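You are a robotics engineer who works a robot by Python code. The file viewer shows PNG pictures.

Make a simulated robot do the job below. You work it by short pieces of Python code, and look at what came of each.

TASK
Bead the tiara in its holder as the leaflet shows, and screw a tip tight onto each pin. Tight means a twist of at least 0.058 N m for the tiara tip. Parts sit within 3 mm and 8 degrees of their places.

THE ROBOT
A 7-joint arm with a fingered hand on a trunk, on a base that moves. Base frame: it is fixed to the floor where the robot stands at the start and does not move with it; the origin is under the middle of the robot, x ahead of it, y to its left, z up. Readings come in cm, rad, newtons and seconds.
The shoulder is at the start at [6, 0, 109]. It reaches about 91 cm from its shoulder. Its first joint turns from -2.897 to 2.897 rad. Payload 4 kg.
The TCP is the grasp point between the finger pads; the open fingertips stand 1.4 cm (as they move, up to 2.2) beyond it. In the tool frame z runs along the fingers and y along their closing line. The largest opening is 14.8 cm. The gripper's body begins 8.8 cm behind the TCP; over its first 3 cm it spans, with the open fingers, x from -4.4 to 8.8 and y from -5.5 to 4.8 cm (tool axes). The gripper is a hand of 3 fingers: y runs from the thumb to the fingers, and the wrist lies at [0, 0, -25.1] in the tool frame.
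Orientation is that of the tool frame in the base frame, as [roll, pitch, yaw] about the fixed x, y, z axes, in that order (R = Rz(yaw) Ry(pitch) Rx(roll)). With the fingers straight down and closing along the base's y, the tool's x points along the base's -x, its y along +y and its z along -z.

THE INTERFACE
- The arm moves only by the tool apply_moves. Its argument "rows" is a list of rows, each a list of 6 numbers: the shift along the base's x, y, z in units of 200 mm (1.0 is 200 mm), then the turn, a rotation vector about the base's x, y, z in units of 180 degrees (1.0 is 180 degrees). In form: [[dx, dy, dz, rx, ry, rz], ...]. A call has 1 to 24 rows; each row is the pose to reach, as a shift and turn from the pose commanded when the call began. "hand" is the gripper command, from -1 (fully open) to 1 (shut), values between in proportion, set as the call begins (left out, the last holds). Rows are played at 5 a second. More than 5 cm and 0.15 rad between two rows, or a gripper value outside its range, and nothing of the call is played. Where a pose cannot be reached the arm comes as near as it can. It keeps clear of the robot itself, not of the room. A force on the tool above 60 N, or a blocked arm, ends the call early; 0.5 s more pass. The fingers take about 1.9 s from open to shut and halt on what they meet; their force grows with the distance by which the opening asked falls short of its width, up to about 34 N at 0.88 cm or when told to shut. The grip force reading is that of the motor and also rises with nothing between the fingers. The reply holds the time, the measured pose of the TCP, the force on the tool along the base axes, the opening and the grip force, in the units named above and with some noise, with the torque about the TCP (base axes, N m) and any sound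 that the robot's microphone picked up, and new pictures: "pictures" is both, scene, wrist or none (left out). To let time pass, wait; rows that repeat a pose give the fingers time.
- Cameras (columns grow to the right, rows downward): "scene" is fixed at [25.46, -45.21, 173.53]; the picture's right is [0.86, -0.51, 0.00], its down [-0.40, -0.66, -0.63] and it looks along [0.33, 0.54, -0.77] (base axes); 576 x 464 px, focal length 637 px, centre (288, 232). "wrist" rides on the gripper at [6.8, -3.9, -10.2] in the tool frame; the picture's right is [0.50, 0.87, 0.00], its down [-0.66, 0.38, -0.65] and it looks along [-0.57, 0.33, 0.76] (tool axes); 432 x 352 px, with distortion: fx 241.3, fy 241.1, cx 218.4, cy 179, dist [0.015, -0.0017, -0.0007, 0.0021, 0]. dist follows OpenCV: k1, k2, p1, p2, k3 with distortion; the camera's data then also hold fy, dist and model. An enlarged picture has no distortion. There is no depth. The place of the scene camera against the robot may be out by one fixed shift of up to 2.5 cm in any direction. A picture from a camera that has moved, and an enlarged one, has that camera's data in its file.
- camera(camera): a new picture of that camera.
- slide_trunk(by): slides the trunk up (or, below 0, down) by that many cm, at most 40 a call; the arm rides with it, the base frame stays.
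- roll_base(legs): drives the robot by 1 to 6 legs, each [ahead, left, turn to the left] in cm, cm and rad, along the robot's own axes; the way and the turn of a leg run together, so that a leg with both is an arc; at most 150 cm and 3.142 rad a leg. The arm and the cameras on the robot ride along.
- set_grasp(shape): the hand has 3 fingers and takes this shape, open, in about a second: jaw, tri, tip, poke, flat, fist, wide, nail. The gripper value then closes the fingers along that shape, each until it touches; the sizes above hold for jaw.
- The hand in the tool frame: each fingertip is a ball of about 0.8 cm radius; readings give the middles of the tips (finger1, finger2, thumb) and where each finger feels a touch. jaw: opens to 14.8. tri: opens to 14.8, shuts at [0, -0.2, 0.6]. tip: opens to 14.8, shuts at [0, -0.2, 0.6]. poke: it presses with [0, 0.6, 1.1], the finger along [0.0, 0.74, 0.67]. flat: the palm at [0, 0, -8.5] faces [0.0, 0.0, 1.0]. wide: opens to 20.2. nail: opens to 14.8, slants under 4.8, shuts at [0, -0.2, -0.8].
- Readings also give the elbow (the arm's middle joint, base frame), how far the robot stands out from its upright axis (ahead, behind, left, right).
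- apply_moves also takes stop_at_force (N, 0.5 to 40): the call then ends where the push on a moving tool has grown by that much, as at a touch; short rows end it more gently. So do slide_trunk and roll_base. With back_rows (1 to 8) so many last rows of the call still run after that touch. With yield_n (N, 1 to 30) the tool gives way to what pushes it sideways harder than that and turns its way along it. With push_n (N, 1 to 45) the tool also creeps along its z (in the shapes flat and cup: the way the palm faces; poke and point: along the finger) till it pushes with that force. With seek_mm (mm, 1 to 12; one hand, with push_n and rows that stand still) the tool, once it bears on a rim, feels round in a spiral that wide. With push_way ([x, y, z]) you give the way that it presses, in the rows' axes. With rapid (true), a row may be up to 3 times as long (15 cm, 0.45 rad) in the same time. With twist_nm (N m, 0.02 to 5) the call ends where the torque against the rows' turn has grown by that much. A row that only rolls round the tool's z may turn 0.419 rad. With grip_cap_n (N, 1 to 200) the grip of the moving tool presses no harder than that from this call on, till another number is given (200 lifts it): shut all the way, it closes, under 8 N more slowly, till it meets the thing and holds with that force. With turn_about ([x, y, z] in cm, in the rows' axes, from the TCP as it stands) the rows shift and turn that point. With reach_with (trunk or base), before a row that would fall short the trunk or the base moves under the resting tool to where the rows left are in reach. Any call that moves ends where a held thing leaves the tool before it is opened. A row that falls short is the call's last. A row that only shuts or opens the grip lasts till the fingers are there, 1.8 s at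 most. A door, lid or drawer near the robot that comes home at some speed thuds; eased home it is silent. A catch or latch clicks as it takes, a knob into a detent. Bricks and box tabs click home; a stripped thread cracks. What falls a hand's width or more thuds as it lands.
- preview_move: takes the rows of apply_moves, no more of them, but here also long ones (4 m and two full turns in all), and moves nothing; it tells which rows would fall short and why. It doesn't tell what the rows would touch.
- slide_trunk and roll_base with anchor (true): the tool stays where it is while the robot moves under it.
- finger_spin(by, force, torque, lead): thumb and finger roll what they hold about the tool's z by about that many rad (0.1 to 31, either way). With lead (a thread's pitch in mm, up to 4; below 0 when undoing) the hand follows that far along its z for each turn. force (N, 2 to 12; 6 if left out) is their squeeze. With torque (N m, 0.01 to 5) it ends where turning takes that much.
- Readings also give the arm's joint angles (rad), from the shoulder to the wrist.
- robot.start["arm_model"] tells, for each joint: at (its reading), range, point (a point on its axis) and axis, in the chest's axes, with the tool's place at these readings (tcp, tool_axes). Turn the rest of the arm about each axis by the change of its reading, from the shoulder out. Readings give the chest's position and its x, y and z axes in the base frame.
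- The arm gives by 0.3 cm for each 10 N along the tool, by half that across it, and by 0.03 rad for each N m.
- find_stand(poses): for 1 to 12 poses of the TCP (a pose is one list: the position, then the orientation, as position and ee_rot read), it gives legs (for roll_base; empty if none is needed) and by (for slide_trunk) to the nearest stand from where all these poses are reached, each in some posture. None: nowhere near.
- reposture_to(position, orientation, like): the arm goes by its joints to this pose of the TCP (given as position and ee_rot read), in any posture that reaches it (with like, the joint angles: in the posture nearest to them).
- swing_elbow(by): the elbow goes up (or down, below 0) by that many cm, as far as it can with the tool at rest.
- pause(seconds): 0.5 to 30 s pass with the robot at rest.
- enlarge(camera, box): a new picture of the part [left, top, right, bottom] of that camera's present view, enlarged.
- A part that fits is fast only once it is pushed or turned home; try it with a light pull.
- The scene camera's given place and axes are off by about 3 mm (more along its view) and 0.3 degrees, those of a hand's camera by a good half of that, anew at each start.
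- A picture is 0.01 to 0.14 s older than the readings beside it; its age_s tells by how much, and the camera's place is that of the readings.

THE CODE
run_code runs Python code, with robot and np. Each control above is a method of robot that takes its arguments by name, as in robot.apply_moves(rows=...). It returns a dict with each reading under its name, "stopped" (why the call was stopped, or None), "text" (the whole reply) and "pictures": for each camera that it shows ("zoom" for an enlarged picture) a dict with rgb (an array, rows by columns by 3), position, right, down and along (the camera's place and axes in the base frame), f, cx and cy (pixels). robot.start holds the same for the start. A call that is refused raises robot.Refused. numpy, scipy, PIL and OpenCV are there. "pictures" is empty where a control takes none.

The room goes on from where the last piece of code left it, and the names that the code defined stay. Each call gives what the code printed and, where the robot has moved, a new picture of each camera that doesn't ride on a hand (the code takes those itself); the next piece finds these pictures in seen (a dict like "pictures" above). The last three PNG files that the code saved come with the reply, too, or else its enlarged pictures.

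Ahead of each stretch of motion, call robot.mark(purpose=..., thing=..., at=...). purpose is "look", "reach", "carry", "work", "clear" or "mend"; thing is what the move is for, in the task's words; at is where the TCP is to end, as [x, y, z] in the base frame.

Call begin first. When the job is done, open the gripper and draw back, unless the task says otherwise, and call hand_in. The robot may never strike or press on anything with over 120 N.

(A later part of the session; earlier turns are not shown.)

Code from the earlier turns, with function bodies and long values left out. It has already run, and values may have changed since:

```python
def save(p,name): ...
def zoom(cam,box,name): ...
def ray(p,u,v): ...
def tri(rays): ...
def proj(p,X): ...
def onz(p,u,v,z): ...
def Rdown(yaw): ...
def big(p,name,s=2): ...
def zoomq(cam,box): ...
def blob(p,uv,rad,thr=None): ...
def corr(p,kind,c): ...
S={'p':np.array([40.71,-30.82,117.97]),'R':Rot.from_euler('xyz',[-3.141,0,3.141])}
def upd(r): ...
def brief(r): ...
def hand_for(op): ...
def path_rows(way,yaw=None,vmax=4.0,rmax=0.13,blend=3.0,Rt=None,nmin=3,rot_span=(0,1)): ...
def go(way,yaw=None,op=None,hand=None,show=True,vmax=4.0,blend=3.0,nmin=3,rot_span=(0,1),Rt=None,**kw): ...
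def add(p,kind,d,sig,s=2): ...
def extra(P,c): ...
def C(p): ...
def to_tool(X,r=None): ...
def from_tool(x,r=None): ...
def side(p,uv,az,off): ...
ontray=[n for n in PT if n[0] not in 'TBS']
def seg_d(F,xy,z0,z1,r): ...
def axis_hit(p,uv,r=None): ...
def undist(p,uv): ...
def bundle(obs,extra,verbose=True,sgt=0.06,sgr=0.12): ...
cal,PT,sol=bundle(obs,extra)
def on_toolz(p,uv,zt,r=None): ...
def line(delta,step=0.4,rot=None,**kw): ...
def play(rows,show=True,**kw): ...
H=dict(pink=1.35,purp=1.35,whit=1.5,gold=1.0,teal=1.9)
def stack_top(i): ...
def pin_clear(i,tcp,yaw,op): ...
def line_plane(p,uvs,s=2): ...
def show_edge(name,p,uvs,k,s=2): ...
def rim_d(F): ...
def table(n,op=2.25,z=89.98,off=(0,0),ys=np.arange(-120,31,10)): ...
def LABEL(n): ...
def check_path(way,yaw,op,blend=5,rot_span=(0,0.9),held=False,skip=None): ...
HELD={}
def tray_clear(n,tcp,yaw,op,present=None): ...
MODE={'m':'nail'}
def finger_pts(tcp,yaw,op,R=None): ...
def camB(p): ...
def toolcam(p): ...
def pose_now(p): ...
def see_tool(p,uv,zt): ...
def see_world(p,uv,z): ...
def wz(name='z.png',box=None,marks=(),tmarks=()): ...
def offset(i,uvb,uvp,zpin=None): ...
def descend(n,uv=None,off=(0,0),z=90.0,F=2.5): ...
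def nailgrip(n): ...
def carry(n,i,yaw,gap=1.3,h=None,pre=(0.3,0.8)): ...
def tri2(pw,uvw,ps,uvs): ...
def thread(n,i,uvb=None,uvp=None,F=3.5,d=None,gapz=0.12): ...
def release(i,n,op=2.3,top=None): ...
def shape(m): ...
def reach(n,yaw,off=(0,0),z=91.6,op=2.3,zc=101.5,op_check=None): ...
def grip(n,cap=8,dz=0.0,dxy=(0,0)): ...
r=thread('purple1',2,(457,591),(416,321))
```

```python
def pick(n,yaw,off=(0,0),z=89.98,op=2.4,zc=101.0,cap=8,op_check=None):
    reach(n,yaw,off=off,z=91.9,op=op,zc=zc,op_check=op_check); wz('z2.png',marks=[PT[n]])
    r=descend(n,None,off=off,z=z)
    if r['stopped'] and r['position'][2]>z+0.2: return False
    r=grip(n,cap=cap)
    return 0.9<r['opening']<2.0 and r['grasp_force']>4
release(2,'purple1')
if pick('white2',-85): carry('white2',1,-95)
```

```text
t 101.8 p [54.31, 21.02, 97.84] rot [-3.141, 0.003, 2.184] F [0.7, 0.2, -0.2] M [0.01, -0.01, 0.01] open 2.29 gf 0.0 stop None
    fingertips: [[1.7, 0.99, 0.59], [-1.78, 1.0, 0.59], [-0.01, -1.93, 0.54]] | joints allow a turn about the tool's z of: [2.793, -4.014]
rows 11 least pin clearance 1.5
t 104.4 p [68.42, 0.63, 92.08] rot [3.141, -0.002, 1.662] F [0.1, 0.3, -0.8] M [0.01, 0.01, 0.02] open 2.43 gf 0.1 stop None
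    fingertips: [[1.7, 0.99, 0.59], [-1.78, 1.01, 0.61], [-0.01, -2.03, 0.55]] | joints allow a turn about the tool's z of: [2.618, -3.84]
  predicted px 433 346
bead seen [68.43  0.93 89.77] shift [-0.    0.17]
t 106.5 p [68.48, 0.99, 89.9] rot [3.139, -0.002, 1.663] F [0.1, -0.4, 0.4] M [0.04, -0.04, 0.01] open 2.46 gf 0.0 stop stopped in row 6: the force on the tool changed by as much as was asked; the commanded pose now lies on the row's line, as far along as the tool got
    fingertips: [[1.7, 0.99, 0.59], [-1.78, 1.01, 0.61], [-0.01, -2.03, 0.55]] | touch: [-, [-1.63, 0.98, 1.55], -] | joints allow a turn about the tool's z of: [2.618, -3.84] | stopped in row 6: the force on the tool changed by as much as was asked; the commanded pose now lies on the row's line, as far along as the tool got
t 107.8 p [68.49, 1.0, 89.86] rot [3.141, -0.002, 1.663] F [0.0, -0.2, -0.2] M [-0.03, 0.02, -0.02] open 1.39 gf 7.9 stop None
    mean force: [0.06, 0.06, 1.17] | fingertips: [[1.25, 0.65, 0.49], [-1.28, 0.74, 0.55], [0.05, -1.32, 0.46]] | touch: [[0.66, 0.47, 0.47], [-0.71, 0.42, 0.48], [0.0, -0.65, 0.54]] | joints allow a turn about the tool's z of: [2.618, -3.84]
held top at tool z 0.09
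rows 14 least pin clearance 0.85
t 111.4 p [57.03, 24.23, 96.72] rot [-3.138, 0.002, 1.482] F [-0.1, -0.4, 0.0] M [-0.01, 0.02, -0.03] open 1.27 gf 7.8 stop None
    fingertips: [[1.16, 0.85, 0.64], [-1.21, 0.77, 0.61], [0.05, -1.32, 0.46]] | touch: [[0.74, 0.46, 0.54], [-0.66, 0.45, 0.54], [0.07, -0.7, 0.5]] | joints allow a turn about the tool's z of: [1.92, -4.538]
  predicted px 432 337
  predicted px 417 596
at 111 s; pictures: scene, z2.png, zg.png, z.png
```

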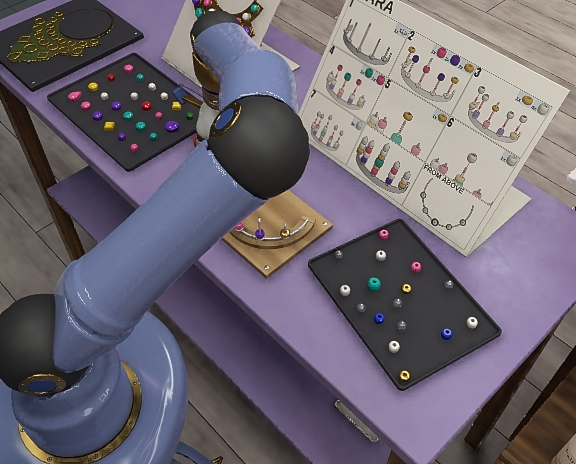

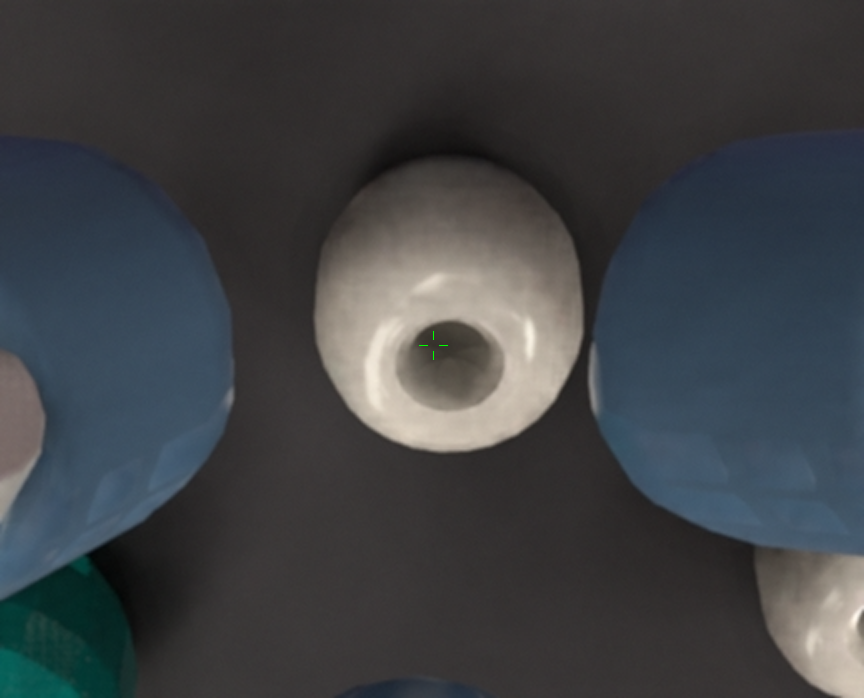

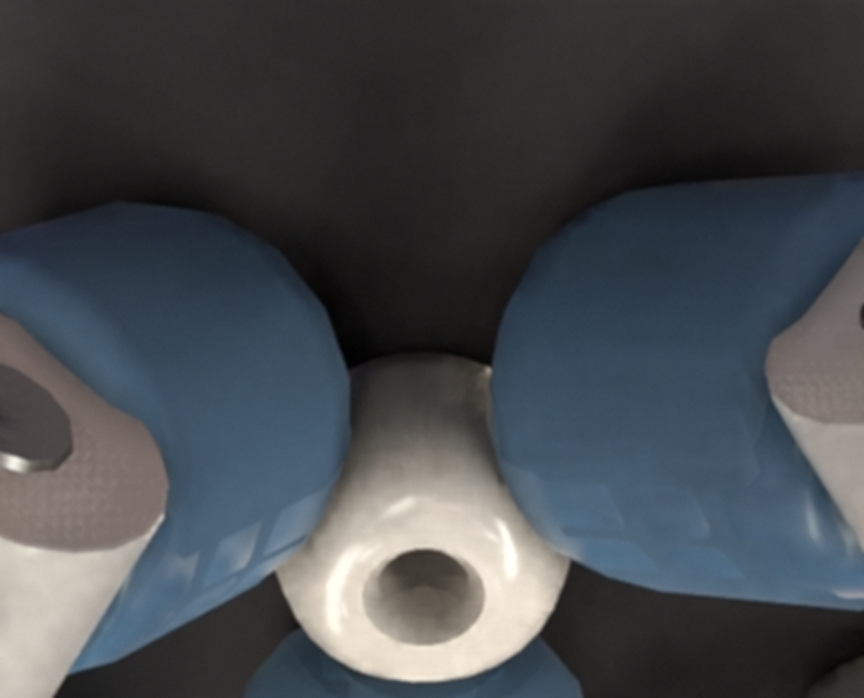

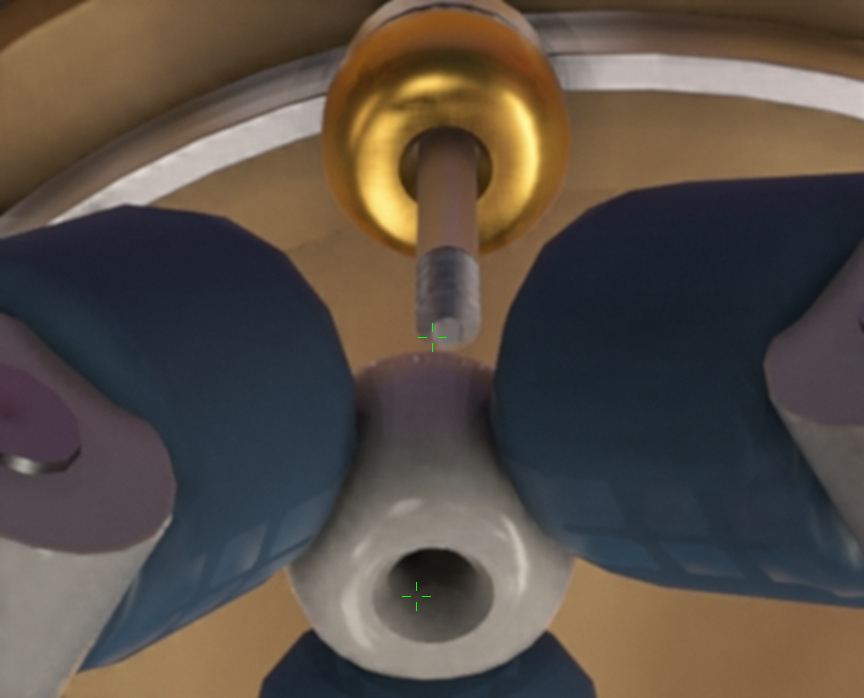

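```python
r=thread('white2',1,(433,595),(449,331))
```

```text
bead in tool [0.15 0.09 0.09] pin [57.19 24.3  93.89] vs [57.12 24.22 93.89] shift [ 0.13 -0.04]
clear 1.87 touch z 95.44 end z 93.46
t 113.2 p [57.24, 23.95, 95.25] rot [-3.138, 0.0, 1.482] F [0.5, 0.6, 0.9] M [0.04, 0.01, 0.01] open 1.48 gf 7.2 stop stopped in row 7: the force on the tool changed by as much as was asked; the commanded pose now lies on the row's line, as far along as the tool got
    fingertips: [[1.27, 0.73, 0.53], [-1.28, 0.64, 0.43], [0.05, -1.32, 0.46]] | touch: [[0.74, 0.49, 0.45], [-0.69, 0.56, 0.44], [0.01, -0.72, 0.55]] | joints allow a turn about the tool's z of: [1.92, -4.538] | stopped in row 7: the force on the tool changed by as much as was asked; the commanded pose now lies on the row's line, as far along as the tool got
joints [-2.417, -0.883, -1.794, 1.876, -0.934, 1.21, 1.44]
at 113 s; pictures: scene, z1.png
```

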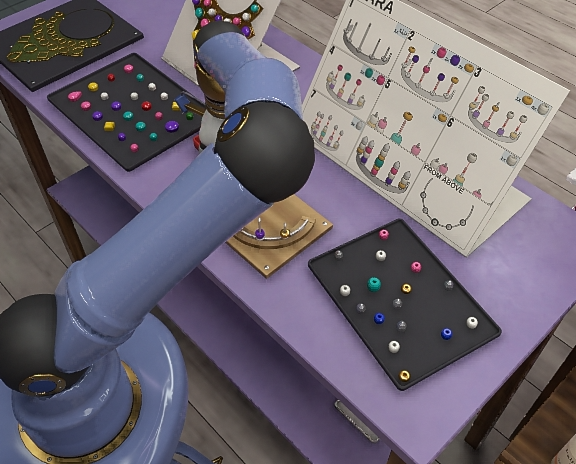

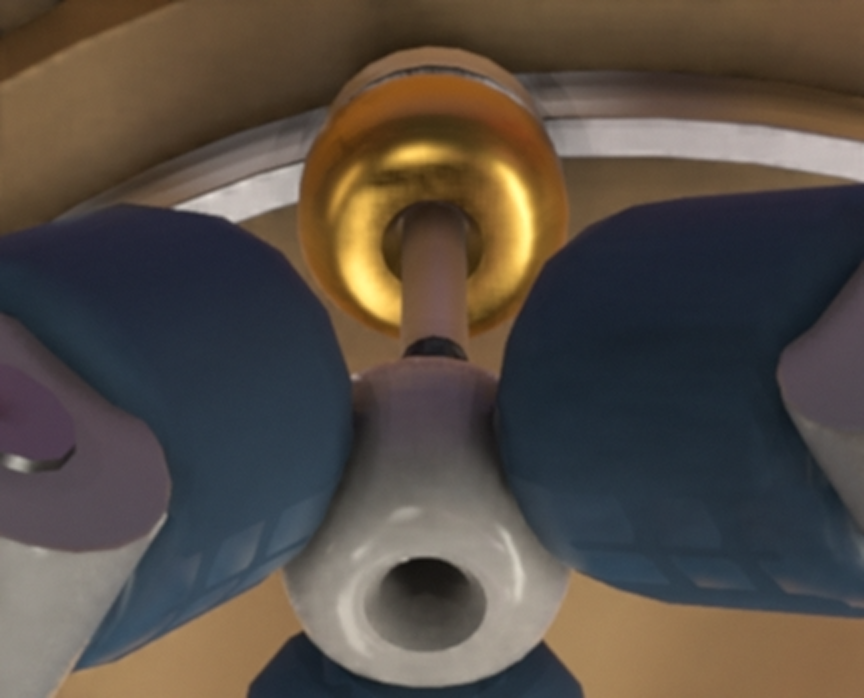

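```python
d=offset(1,(426,604),(433,244),PT['B1'][2]+0.95)
P,R=pose_now(S['z']);print(P)
for zz in (0.7,0.8,0.9):
    X=see_world(S['z'],(436,338),PT['T1'][2]-zz);print(zz,X-0.2*R.apply([0.866,-0.5,0]))
```

```text
bead in tool [0.08 0.09 0.09] pin [57.21 24.26 91.79] vs [57.12 24.22 93.89] shift [-0.06  0.23]
[57.17547624 23.96372126 95.25149243]
0.7 [57.23290007 24.24597935 93.1888726 ]
0.8 [57.25873975 24.19196783 93.0888726 ]
0.9 [57.28457944 24.13795631 92.9888726 ]
at 113 s; pictures: none, as the robot has not moved
```

```python
def down_to(i,n,d,F=3.5,gapz=0.12,lift=0.0):
    h=H[n[:4]]; p=pose_now(S['z'])[0]
    z_touch=PT[f'T{i}'][2]+h+HELD['zt']; z_end=stack_top(i)+h+HELD['zt']+gapz
    zs=[p[2]+lift]+[z for z in (z_touch+0.1,z_touch-0.2,z_touch-0.5,z_touch-0.9) if z_end<z<p[2]+lift-0.05]
    k=max(1,int(np.ceil((zs[-1]-z_end)/0.5))); zs+=list(np.linspace(zs[-1],z_end,k+1)[1:])
    if lift==0: zs[0]-=0.1
    rows=[[float(x) for x in (d[0]/20,d[1]/20,(z-p[2])/20,0,0,0)] for z in zs]
    pv=robot.preview_move(rows=rows)['text']; assert pv.startswith('every row'),pv
    r=play(rows,stop_at_force=F); HELD['z_end']=z_end
    print('end z',round(z_end,2),'joints',r['joint angles'])
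    wz('z1.png'); return r
def thread(n,i,uvb=None,uvp=None,F=3.5,d=None,gapz=0.12):
    if d is None: d=offset(i,uvb,uvp)
    h=H[n[:4]]; p=pose_now(S['z'])[0]; goal=p[:2]+d
    z1=PT[f'T{i}'][2]+h+HELD['zt']+0.45; dz=z1-p[2]
    r=play([[d[0]*f/20,d[1]*f/20,dz*g/20,0,0,0] for f,g in((0.75,0.5),(1,1))],show=False)
    wz('z0.png'); e=goal-pose_now(S['z'])[0][:2]; print('left over',e.round(2))
    return down_to(i,n,e*0.8,F=F,gapz=gapz)
r=down_to(1,'white2',np.array([-0.04,0.19]),lift=0.15)
```

```text
t 115.0 p [57.21, 24.11, 93.39] rot [-3.138, 0.0, 1.482] F [0.5, 0.1, 0.0] M [0.0, -0.02, 0.03] open 1.38 gf 8.3 stop None
    fingertips: [[1.27, 0.73, 0.53], [-1.28, 0.64, 0.43], [0.05, -1.32, 0.46]] | touch: [[0.71, 0.56, 0.48], [-0.74, 0.45, 0.5], [0.04, -0.7, 0.52]] | joints allow a turn about the tool's z of: [1.92, -4.538]
end z 93.46 joints [-2.438, -0.906, -1.833, 1.89, -0.965, 1.175, 1.461]
at 115 s; pictures: scene, z1.png
```

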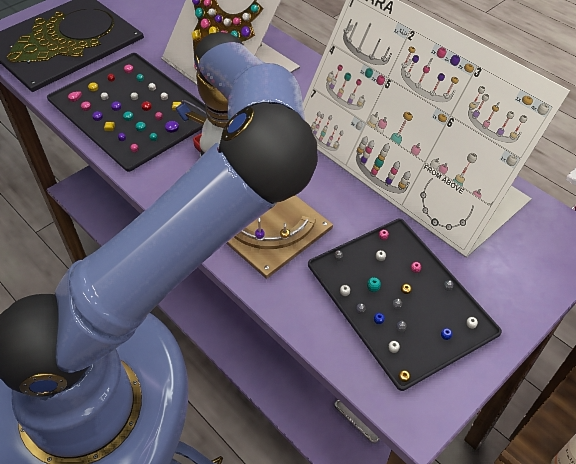

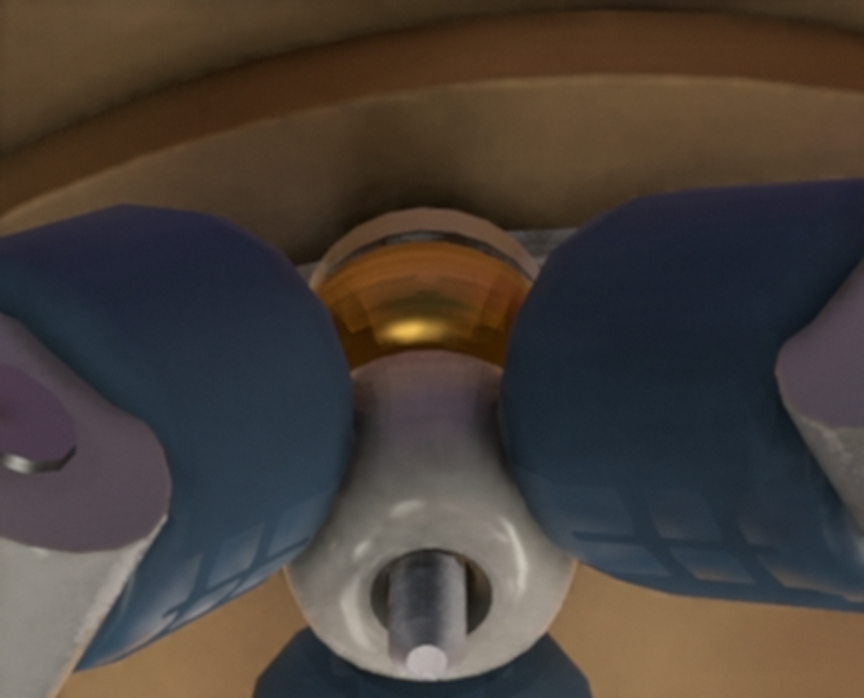

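```python
_wz=wz
def wz(name='z.png',box=None,marks=(),tmarks=()):
    import io,os
    return _wz(name if name in SHOW else '/tmp/hidden.jpg',box,marks,tmarks)
SHOW={'z.png','z1.png'}
release(1,'white2')
if pick('white1',-45,z=90.08): carry('white1',2,-55)
```

```text
t 117.0 p [57.17, 24.09, 96.16] rot [-3.14, -0.002, 1.483] F [0.3, 0.0, 0.2] M [-0.03, 0.0, 0.05] open 2.37 gf 0.1 stop None
    fingertips: [[1.73, 1.02, 0.56], [-1.78, 1.05, 0.61], [-0.05, -1.94, 0.49]] | joints allow a turn about the tool's z of: [1.92, -4.538]
rows 13 least pin clearance 1.79
t 120.0 p [71.97, 1.12, 91.74] rot [3.139, -0.001, 2.349] F [0.1, 0.1, -0.2] M [0.01, -0.01, 0.01] open 2.5 gf 0.1 stop None
    fingertips: [[1.73, 1.02, 0.56], [-1.78, 1.05, 0.61], [0.05, -2.01, 0.54]] | joints allow a turn about the tool's z of: [3.316, -2.967]
  predicted px 378 396
bead seen [71.89  0.97 89.78] shift [-0.07 -0.21]
t 121.5 p [71.93, 0.75, 90.03] rot [3.138, 0.001, 2.346] F [-0.2, -0.5, 0.8] M [0.02, 0.01, 0.0] open 2.5 gf 0.1 stop None
    fingertips: [[1.73, 1.02, 0.56], [-1.78, 1.05, 0.61], [0.05, -2.01, 0.54]] | joints allow a turn about the tool's z of: [3.316, -2.967]
t 122.7 p [71.92, 0.74, 90.04] rot [3.138, 0.001, 2.346] F [0.8, -0.2, -0.1] M [0.0, -0.03, 0.0] open 1.33 gf 8.3 stop None
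    mean force: [0.08, 0.18, 0.48] | fingertips: [[1.06, 0.62, 0.54], [-1.07, 0.58, 0.7], [0.0, -1.39, 0.55]] | touch: [[0.55, 0.27, 0.66], [-0.69, 0.25, 0.74], [-0.04, -0.93, 0.67]] | joints allow a turn about the tool's z of: [3.316, -2.967]
held top at tool z 0.3
rows 14 least pin clearance 1.06
t 126.3 p [54.54, 20.8, 98.79] rot [-3.139, -0.001, 2.19] F [0.2, -0.3, 0.0] M [-0.02, -0.02, -0.01] open 1.32 gf 8.5 stop None
    fingertips: [[1.12, 0.58, 0.46], [-1.07, 0.58, 0.7], [0.0, -1.39, 0.55]] | touch: [[0.58, 0.29, 0.78], [-0.74, 0.27, 0.71], [-0.09, -0.94, 0.7]] | joints allow a turn about the tool's z of: [2.793, -4.014]
  predicted px 439 295
  predicted px 417 572
at 126 s; pictures: scene, z.png
```

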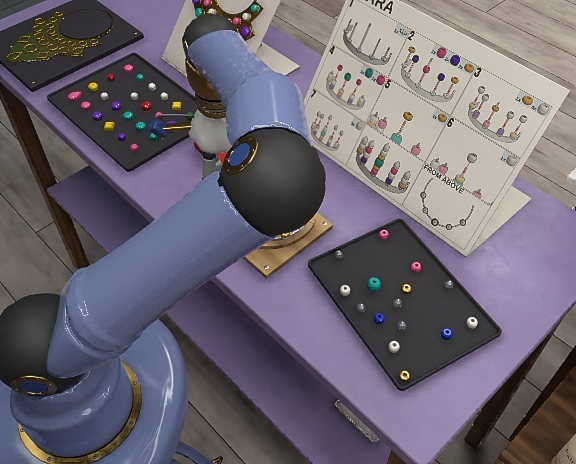

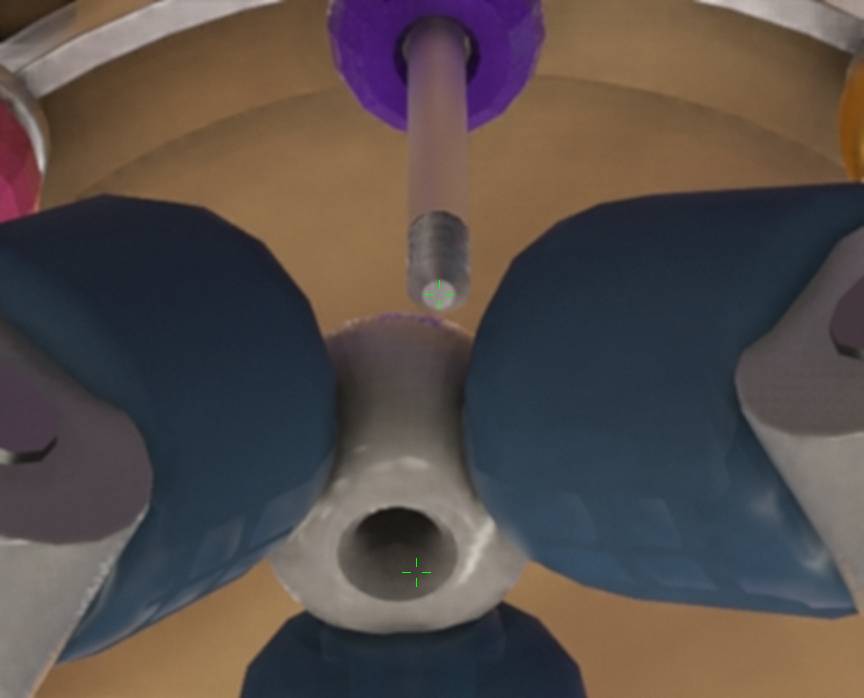

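```python
r=thread('white1',2,(398,553),(439,295))
```

```text
bead in tool [ 0.16 -0.13  0.3 ] pin [54.58 21.02 95.59] vs [54.58 21.02 95.59] shift [0.22 0.16]
left over [-0.01 -0.12]
t 129.4 p [54.97, 21.11, 93.91] rot [-3.139, -0.001, 2.19] F [-0.8, -0.3, 0.6] M [0.01, 0.01, -0.02] open 1.32 gf 8.3 stop None
    fingertips: [[1.17, 0.54, 0.5], [-1.12, 0.54, 0.49], [0.0, -1.39, 0.55]] | touch: [[0.65, 0.21, 0.76], [-0.72, 0.22, 0.73], [-0.16, -0.85, 0.73]] | joints allow a turn about the tool's z of: [2.793, -4.014]
end z 94.03 joints [-2.292, -0.944, -1.689, 2.023, -1.025, 1.222, 0.82]
at 129 s; pictures: scene, z1.png
```

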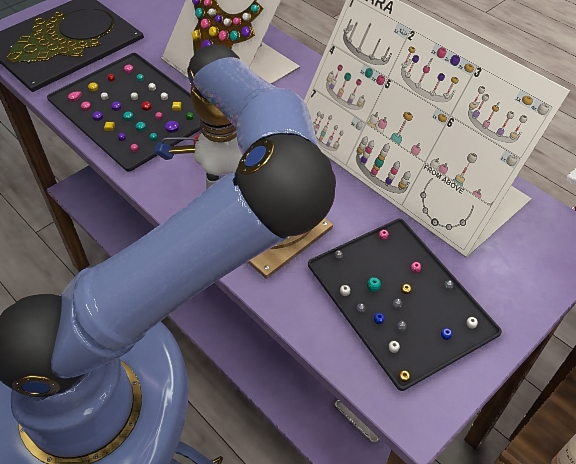

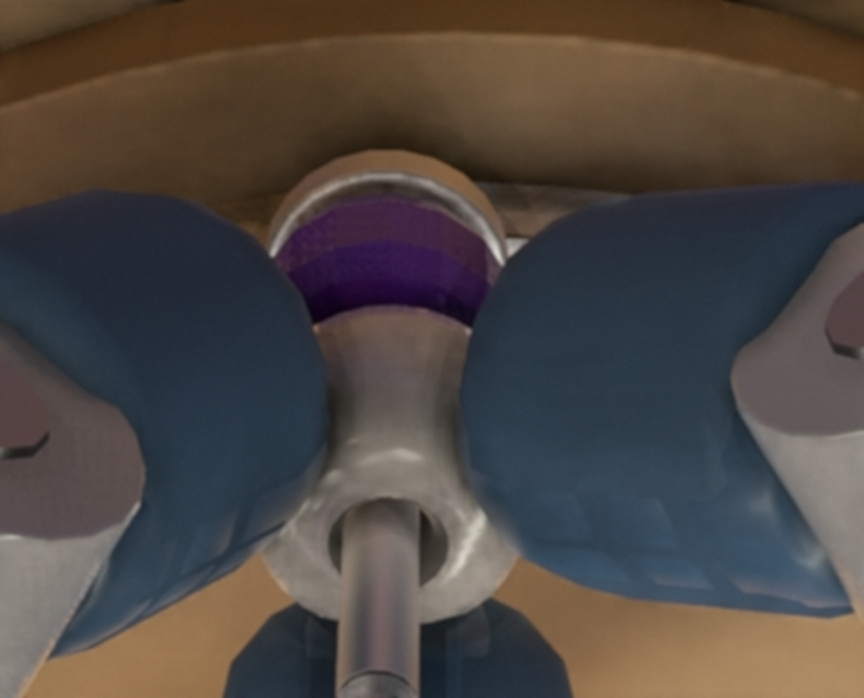

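```python
release(2,'white1')
if pick('white3',-30,off=(0.08,0),z=90.08,op=2.35): carry('white3',4,10)
```

```text
t 131.3 p [54.81, 21.18, 98.02] rot [-3.141, -0.003, 2.192] F [0.3, -0.6, -0.3] M [-0.01, 0.0, 0.0] open 2.23 gf 0.0 stop None
    fingertips: [[1.67, 0.86, 0.46], [-1.72, 1.01, 0.67], [-0.03, -1.86, 0.56]] | joints allow a turn about the tool's z of: [2.793, -4.014]
rows 11 least pin clearance 1.44
t 134.0 p [63.29, -1.86, 91.89] rot [-3.136, -0.001, 2.617] F [-0.7, 0.3, -0.9] M [0.02, -0.01, 0.02] open 2.23 gf 0.0 stop None
    fingertips: [[1.67, 0.86, 0.46], [-1.72, 1.01, 0.67], [-0.03, -1.86, 0.56]] | joints allow a turn about the tool's z of: [3.665, -2.967]
  predicted px 443 366
bead seen [63.05 -1.7  89.78] shift [-0.08  0.14]
t 135.7 p [63.1, -1.73, 90.06] rot [-3.137, 0.0, 2.616] F [-0.5, -0.6, 0.0] M [0.02, -0.04, 0.02] open 2.23 gf 0.0 stop None
    fingertips: [[1.67, 0.86, 0.46], [-1.72, 1.01, 0.67], [-0.03, -1.86, 0.56]] | joints allow a turn about the tool's z of: [3.665, -2.967]
t 136.9 p [63.1, -1.73, 90.07] rot [-3.137, 0.0, 2.616] F [0.4, 0.8, 0.7] M [0.0, 0.01, 0.04] open 1.18 gf 7.8 stop None
    mean force: [0.11, -0.07, 0.11] | fingertips: [[1.24, 0.63, 0.52], [-1.21, 0.73, 0.5], [0.01, -1.22, 0.47]] | touch: [[0.69, 0.47, 0.7], [-0.66, 0.52, 0.68], [-0.01, -0.63, 0.69]] | joints allow a turn about the tool's z of: [3.665, -2.967]
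held top at tool z 0.33
rows 10 least pin clearance 1.1
t 139.7 p [56.48, 13.38, 98.71] rot [3.141, 0.005, -2.971] F [0.0, -0.7, -0.4] M [0.01, 0.01, 0.02] open 1.18 gf 7.9 stop None
    fingertips: [[1.24, 0.63, 0.52], [-1.21, 0.73, 0.5], [-0.08, -1.13, 0.47]] | touch: [[0.69, 0.46, 0.7], [-0.74, 0.56, 0.74], [-0.07, -0.64, 0.74]] | joints allow a turn about the tool's z of: [4.189, -2.618]
  predicted px 411 287
  predicted px 417 568
at 140 s; pictures: scene, z.png
```

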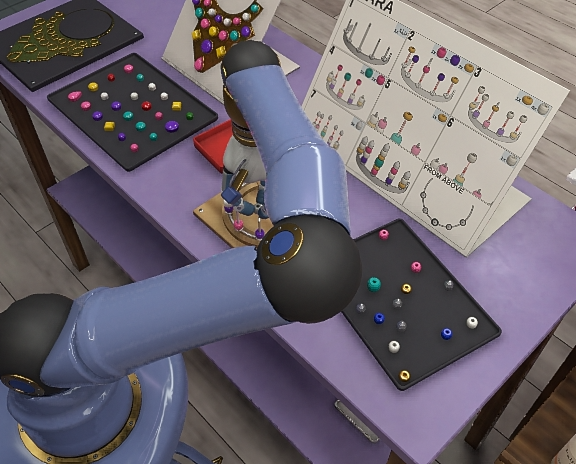

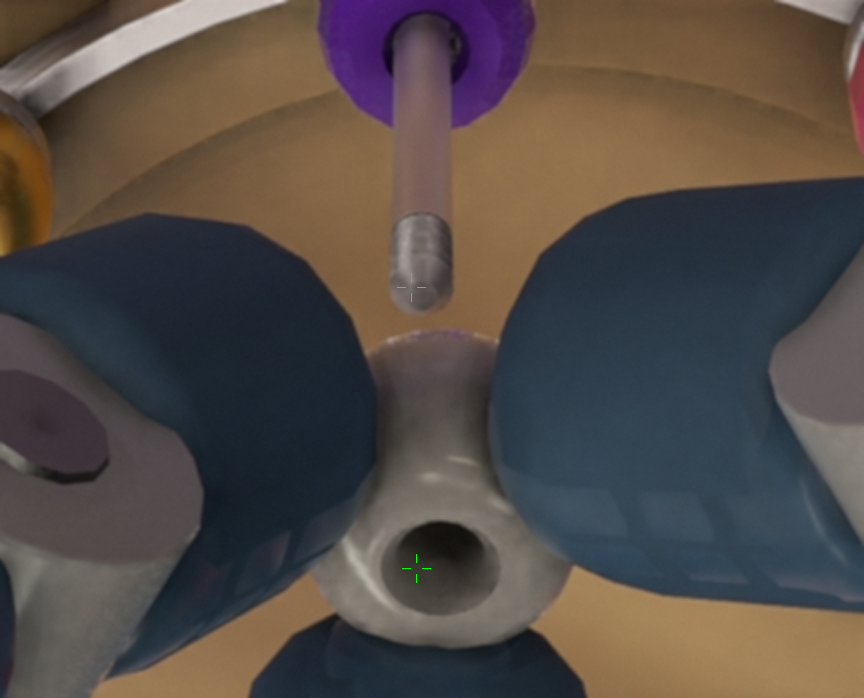

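```python
r=thread('white3',4,(441,568),(421,296))
```

```text
bead in tool [0.17 0.13 0.33] pin [56.32 13.45 95.58] vs [56.31 13.36 95.58] shift [ 0.08 -0.07]
left over [-0.08  0.13]
t 142.9 p [56.43, 13.34, 94.0] rot [3.139, 0.006, -2.974] F [-0.5, -0.3, -0.1] M [-0.02, -0.01, -0.03] open 1.17 gf 8.2 stop None
    fingertips: [[1.24, 0.64, 0.5], [-1.21, 0.73, 0.5], [0.02, -1.19, 0.53]] | touch: [[0.65, 0.37, 0.74], [-0.71, 0.37, 0.65], [0.02, -0.59, 0.65]] | joints allow a turn about the tool's z of: [4.014, -2.618]
end z 94.07 joints [-2.033, -1.105, -1.541, 2.112, -1.154, 1.358, -0.374]
at 143 s; pictures: scene, z1.png
```

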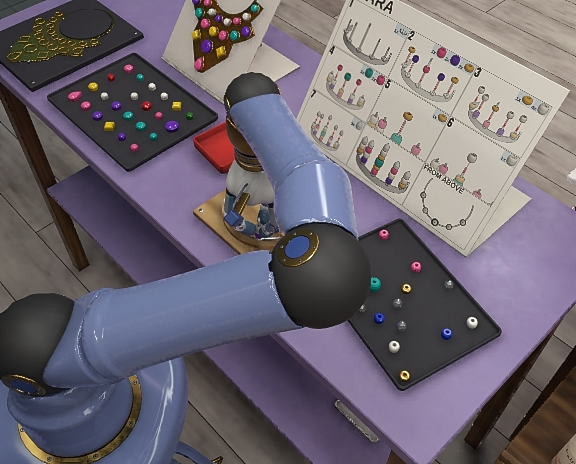

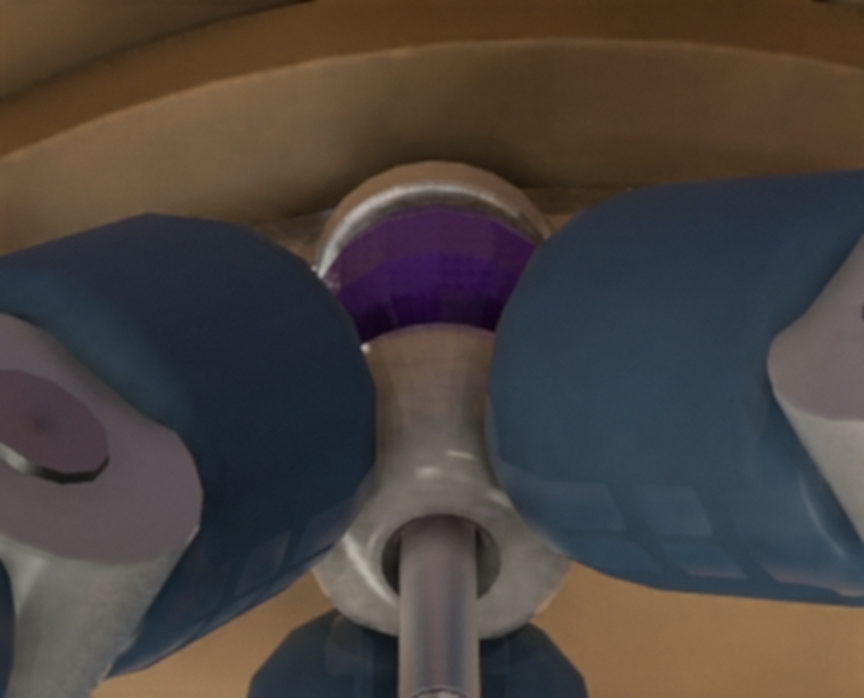

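```python
release(4,'white3')
if pick('white5',-45,z=90.05,op=2.4,zc=99.5): carry('white5',5,-55)
```

```text
t 144.9 p [56.4, 13.17, 97.83] rot [3.141, 0.007, -2.974] F [-0.3, 0.1, -0.2] M [0.01, 0.01, -0.03] open 2.42 gf 0.0 stop None
    fingertips: [[1.79, 0.87, 0.53], [-1.65, 0.96, 0.63], [0.01, -1.89, 0.6]] | joints allow a turn about the tool's z of: [4.189, -2.618]
rows 12 least pin clearance 1.67
t 147.8 p [63.78, -13.65, 91.82] rot [-3.139, -0.007, 2.36] F [0.4, -1.1, -0.3] M [0.03, 0.03, 0.01] open 2.52 gf 0.0 stop None
    fingertips: [[1.65, 1.06, 0.59], [-1.65, 0.96, 0.63], [-0.06, -2.1, 0.57]] | joints allow a turn about the tool's z of: [3.665, -2.793]
  predicted px 391 372
bead seen [ 63.62 -13.6   89.78] shift [-0.15 -0.11]
t 149.3 p [63.6, -13.67, 90.19] rot [-3.139, -0.007, 2.36] F [-0.4, 0.7, -0.1] M [0.0, -0.02, -0.02] open 2.52 gf 0.0 stop None
    fingertips: [[1.65, 1.06, 0.59], [-1.65, 0.96, 0.63], [-0.06, -2.1, 0.57]] | joints allow a turn about the tool's z of: [3.665, -2.793]
t 150.8 p [63.61, -13.67, 90.19] rot [-3.139, -0.007, 2.36] F [0.6, -0.4, -0.1] M [0.0, 0.0, 0.02] open 1.34 gf 9.0 stop None
    mean force: [0.12, 0.15, 0.26] | fingertips: [[1.22, 0.71, 0.42], [-1.07, 0.68, 0.51], [-0.08, -1.28, 0.56]] | touch: [[0.75, 0.37, 0.72], [-0.58, 0.38, 0.74], [-0.04, -0.8, 0.69]] | joints allow a turn about the tool's z of: [3.665, -2.793]
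held top at tool z 0.36
rows 12 least pin clearance 1.13
t 154.1 p [59.99, 11.36, 97.01] rot [3.139, 0.006, 2.184] F [0.3, -0.6, 0.7] M [-0.01, 0.0, -0.02] open 1.34 gf 7.7 stop None
    fingertips: [[1.1, 0.62, 0.56], [-1.11, 0.61, 0.55], [-0.08, -1.28, 0.56]] | touch: [[0.6, 0.38, 0.68], [-0.68, 0.31, 0.76], [-0.12, -0.79, 0.74]] | joints allow a turn about the tool's z of: [2.967, -3.665]
  predicted px 441 288
  predicted px 417 565
at 154 s; pictures: scene, z.png
```

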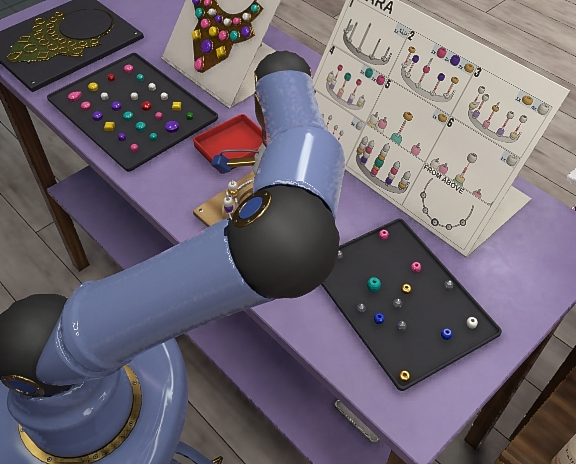

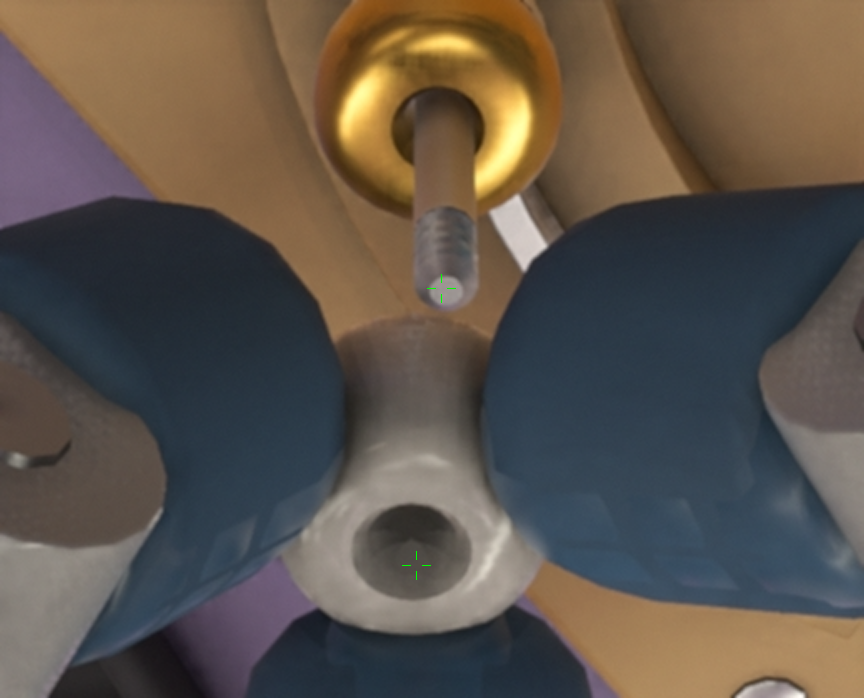

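```python
r=thread('white5',5,(412,551),(446,291))
MODE['m']='nail'; table('gold1',z=88.2,op=2.3,ys=np.arange(-120,1,5)); print([(y,round(pin_clear(3,[*PT['T3'][:2],92.2],y,2.3),1)) for y in (-35,-25,-18,-10,0)]); MODE['m']='tip'
for n in ontray: print(n,(PT[n][:2]-PT['gold1'][:2]).round(1),round(np.linalg.norm(PT[n][:2]-PT['gold1'][:2]),1),round(np.degrees(np.arctan2(*(PT[n][:2]-PT['gold1'][:2])[::-1]))))
```

```text
bead in tool [ 0.17 -0.05  0.36] pin [59.99 11.58 93.89] vs [59.96 11.56 93.89] shift [0.15 0.15]
left over [ 0.06 -0.08]
t 156.8 p [60.15, 11.54, 93.81] rot [3.139, 0.004, 2.184] F [-0.4, 0.3, -0.9] M [-0.02, 0.05, -0.01] open 1.35 gf 7.8 stop None
    fingertips: [[1.1, 0.62, 0.56], [-1.11, 0.61, 0.55], [-0.08, -1.28, 0.56]] | touch: [[0.64, 0.37, 0.74], [-0.67, 0.36, 0.75], [-0.15, -0.77, 0.79]] | joints allow a turn about the tool's z of: [2.967, -3.665]
end z 93.72 joints [-2.042, -0.958, -1.7, 2.002, -1.042, 1.229, 0.557]
gold1 -120:-0.9/2.9 -115:-0.9/3.1 -110:-0.8/3.3 -105:-0.5/3.6 -100:-0.2/3.9 -95:0.1/4.2 -90:-0.1/4.4 -85:-0.3/4.1 -80:-0.6/3.7 -75:-0.8/3.5 -70:-1.1/3.2 -65:-1.3/3.0 -60:-1.6/2.8 -55:-1.4/2.6 -50:-1.2/2.5 -45:-0.9/2.4 -40:-0.6/2.3 -35:-0.4/2.3 -30:-0.1/2.3 -25:-0.1/2.3 -20:-0.4/2.4 -15:-0.7/2.4 -10:-0.9/2.6 -5:-0.9/2.7 0:-0.9/2.9
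[(-35, np.float64(0.2)), (-25, np.float64(0.8)), (-18, np.float64(1.2)), (-10, np.float64(0.8)), (0, np.float64(0.3))]
blue1 [-7.  -2.3] 7.3 -162
blue2 [ 0.1 -9.6] 9.6 -90
gold1 [0. 0.] 0.0 0
gold4 [ -9.4 -11.8] 15.1 -129
pink1 [ 3.3 10.5] 11.0 72
pink2 [3.8 2.4] 4.5 32
teal [-4.2  3. ] 5.1 144
tip1 [-5.6 10.8] 12.2 117
tip2 [ 6.1 -3. ] 6.8 -26
tip3 [-2.6 -1.6] 3.1 -149
tip4 [-8.3  0.6] 8.3 176
tip5 [-4.8 -5.1] 7.0 -133
white4 [  4.5 -10.1] 11.1 -66
at 157 s; pictures: scene, z1.png
```

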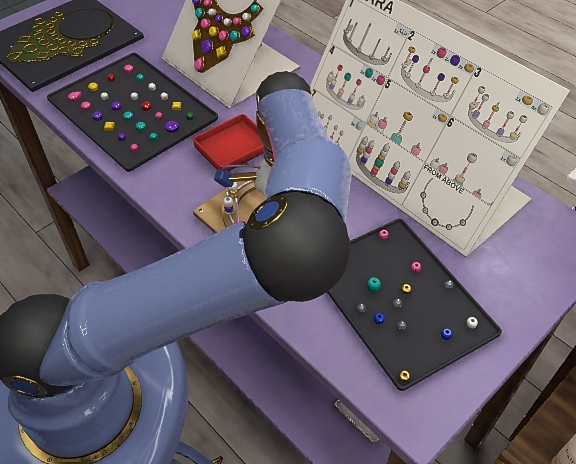

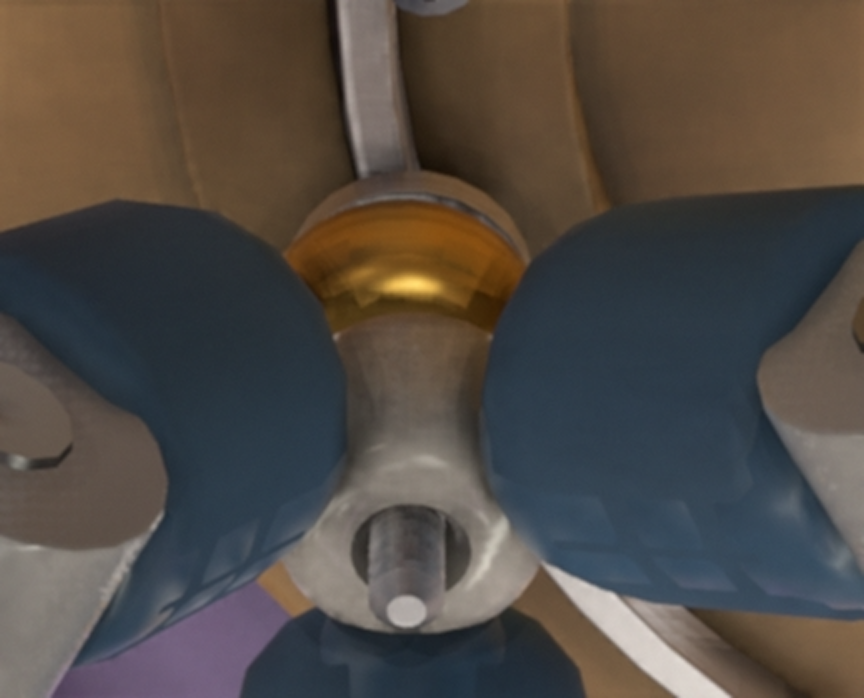

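```python
MODE['m']='nail'
res_=[]
for x in np.arange(63.5,67.1,0.25):
    for y in np.arange(-17.5,-14.4,0.25):
        best=max((min(tray_clear('gold4',[x,y,88.15],yw,2.3)),yw) for yw in range(-120,0,5))
        if best[0]>0.1: res_.append((round(np.hypot(x-62.23,y+18.01),2),x,y,round(best[0],2),best[1]))
print(sorted(res_)[:12])
MODE['m']='tip'
for op in (0.2,0.4,0.6):
    print(op,[(z,round(tray_clear('gold4',[62.23,-18.01,z],-45,op)[1],2)) for z in (90.7,90.5,90.4,90.3)])
```

```text
[(np.float64(3.57), np.float64(65.0), np.float64(-15.75), np.float64(0.1), -55), (np.float64(3.62), np.float64(64.25), np.float64(-15.0), np.float64(0.12), -35), (np.float64(3.63), np.float64(65.25), np.float64(-16.0), np.float64(0.1), -55), (np.float64(3.71), np.float64(64.0), np.float64(-14.75), np.float64(0.17), -30), (np.float64(3.74), np.float64(64.75), np.float64(-15.25), np.float64(0.28), -45), (np.float64(3.74), np.float64(65.0), np.float64(-15.5), np.float64(0.29), -50), (np.float64(3.77), np.float64(64.5), np.float64(-15.0), np.float64(0.28), -40), (np.float64(3.77), np.float64(65.25), np.float64(-15.75), np.float64(0.25), -55), (np.float64(3.84), np.float64(64.25), np.float64(-14.75), np.float64(0.31), -35), (np.float64(3.91), np.float64(65.0), np.float64(-15.25), np.float64(0.3), -45), (np.float64(3.93), np.float64(64.0), np.float64(-14.5), np.float64(0.23), -30), (np.float64(3.93), np.float64(64.75), np.float64(-15.0), np.float64(0.31), -40)]
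0.2 [(90.7, np.float64(0.28)), (90.5, np.float64(0.11)), (90.4, np.float64(0.03)), (90.3, np.float64(-0.05))]
0.4 [(90.7, np.float64(0.24)), (90.5, np.float64(0.07)), (90.4, np.float64(-0.02)), (90.3, np.float64(-0.1))]
0.6 [(90.7, np.float64(0.21)), (90.5, np.float64(0.03)), (90.4, np.float64(-0.06)), (90.3, np.float64(-0.14))]
at 157 s; pictures: none, as the robot has not moved
```

```python
release(5,'white5')
reach('gold4',-45,z=93.0,op=0.5,zc=98.0); wz('z1.png',[160,80,280,177],marks=[PT['gold4']])
```

```text
t 158.9 p [60.12, 11.72, 96.12] rot [3.139, 0.004, 2.184] F [-0.3, -0.1, 1.1] M [0.01, 0.02, -0.01] open 2.35 gf 0.0 stop None
    fingertips: [[1.74, 0.97, 0.52], [-1.68, 1.0, 0.64], [0.07, -1.86, 0.6]] | joints allow a turn about the tool's z of: [2.967, -3.665]
rows 13 least pin clearance 1.13
t 161.9 p [62.15, -18.48, 92.85] rot [3.138, -0.004, 2.346] F [1.1, -0.3, 0.9] M [0.02, 0.02, 0.02] open 0.51 gf 0.1 stop None
    fingertips: [[0.96, 0.53, 0.63], [-0.92, 0.51, 0.57], [-0.03, -0.96, 0.6]] | joints allow a turn about the tool's z of: [3.84, -2.618]
  predicted px 463 353
at 162 s; pictures: scene, z1.png
```

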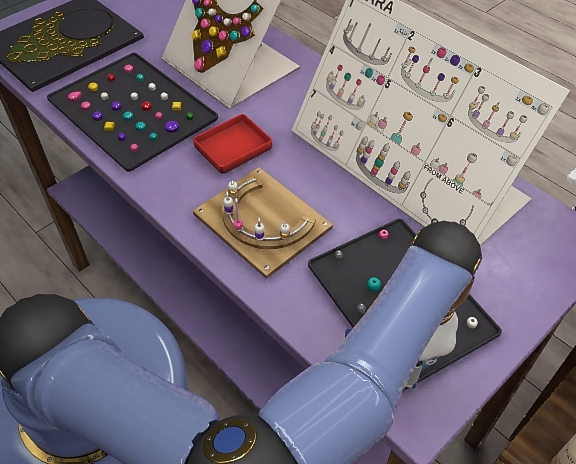

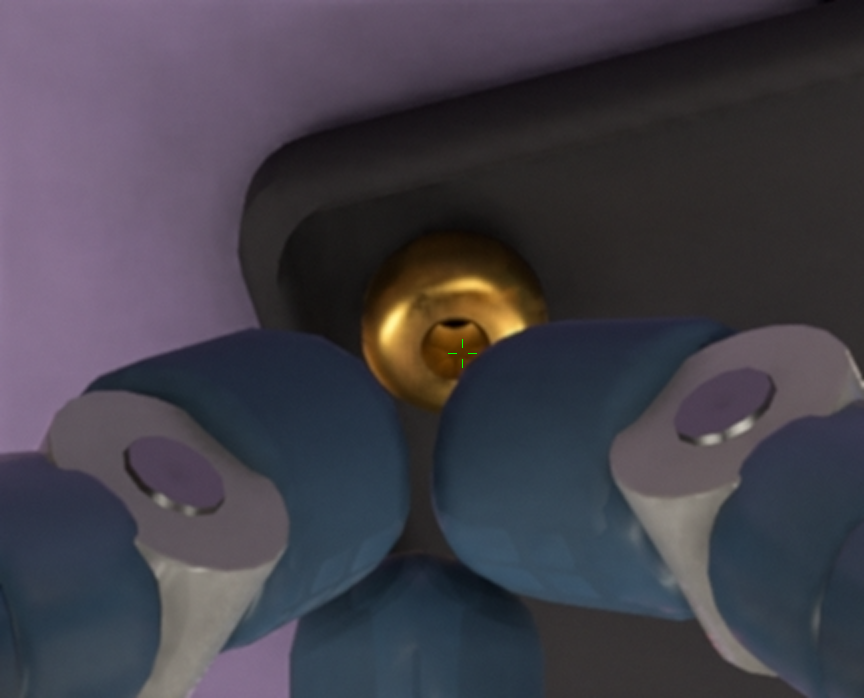

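```python
print(S['r']['elbow'],S['r']['joint angles'])
robot.mark(purpose='reach',thing='gold bead',at=[62.2,-18.0,90.4])
r=descend('gold4',(455,349),z=90.15,F=2.0)
wz('z1.png',[160,90,280,187])
```

```text
[32.14, -29.74, 122.67] [-1.405, -1.14, -1.656, 1.854, -1.171, 1.377, -0.318]
bead seen [ 62.17 -18.07  89.27] shift [0.05 0.31]
t 163.9 p [62.39, -17.88, 90.39] rot [3.14, -0.004, 2.357] F [-0.1, -0.1, 1.6] M [0.0, 0.01, -0.02] open 0.45 gf 0.2 stop stopped in row 6: the force on the tool changed by as much as was asked; the commanded pose now lies on the row's line, as far along as the tool got
    fingertips: [[0.96, 0.53, 0.63], [-0.92, 0.51, 0.57], [-0.03, -0.96, 0.6]] | touch: [-, [-0.66, 0.29, 1.2], [-0.13, -0.69, 1.23]] | joints allow a turn about the tool's z of: [3.84, -2.793] | stopped in row 6: the force on the tool changed by as much as was asked; the commanded pose now lies on the row's line, as far along as the tool got
at 164 s; pictures: scene, z1.png
```

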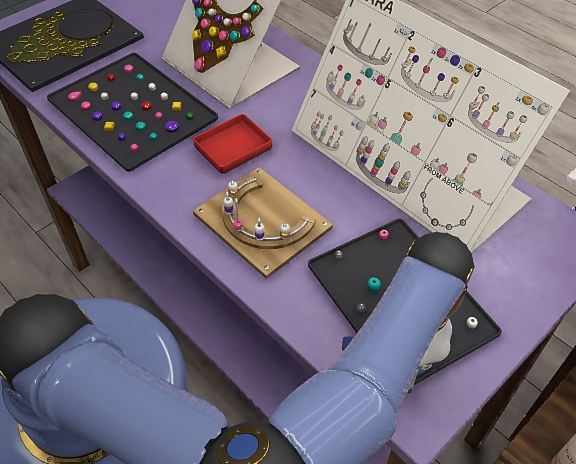

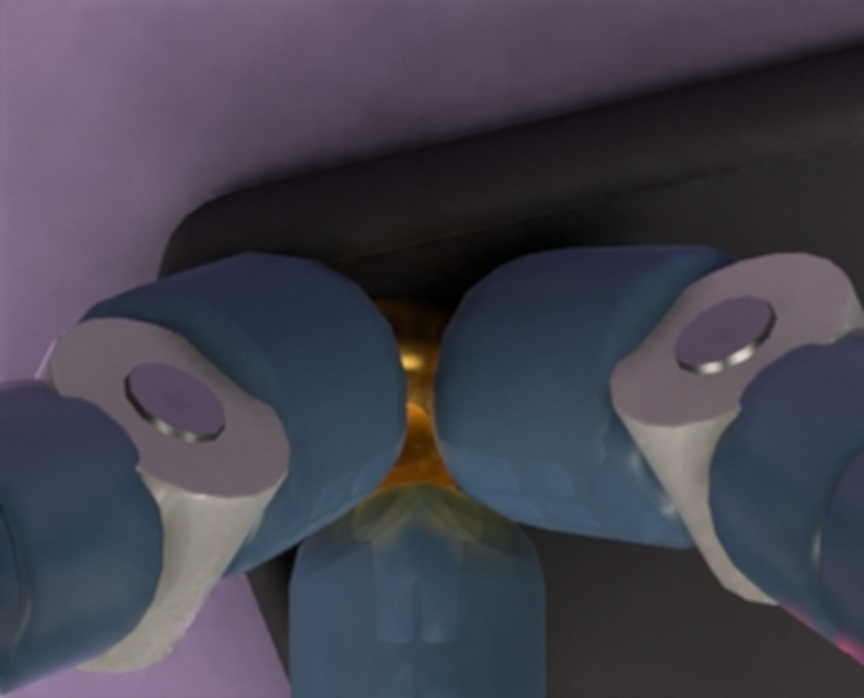

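```python
robot.mark(purpose='work',thing='gold bead',at=[65.05,-15.25,90.35])
dd=np.array([2.7,2.7,0])
rows=[list(dd*f/20)+[0,0,0] for f in (0.04,0.14,0.3,0.48,0.66,0.83,0.95,1.0)]
r=play(rows,push_n=2.5)
wz('z1.png',[150,70,290,183])
```

```text
t 165.8 p [65.11, -15.21, 90.39] rot [3.138, -0.005, 2.357] F [-0.4, -1.0, 2.4] M [0.04, -0.02, -0.03] open 0.55 gf 0.1 stop None
    fingertips: [[0.96, 0.53, 0.63], [-0.92, 0.51, 0.57], [0.01, -1.09, 0.57]] | touch: [-, [-0.71, 0.3, 1.16], [-0.02, -0.69, 1.11]] | joints allow a turn about the tool's z of: [3.665, -2.793]
at 166 s; pictures: scene, z1.png
```

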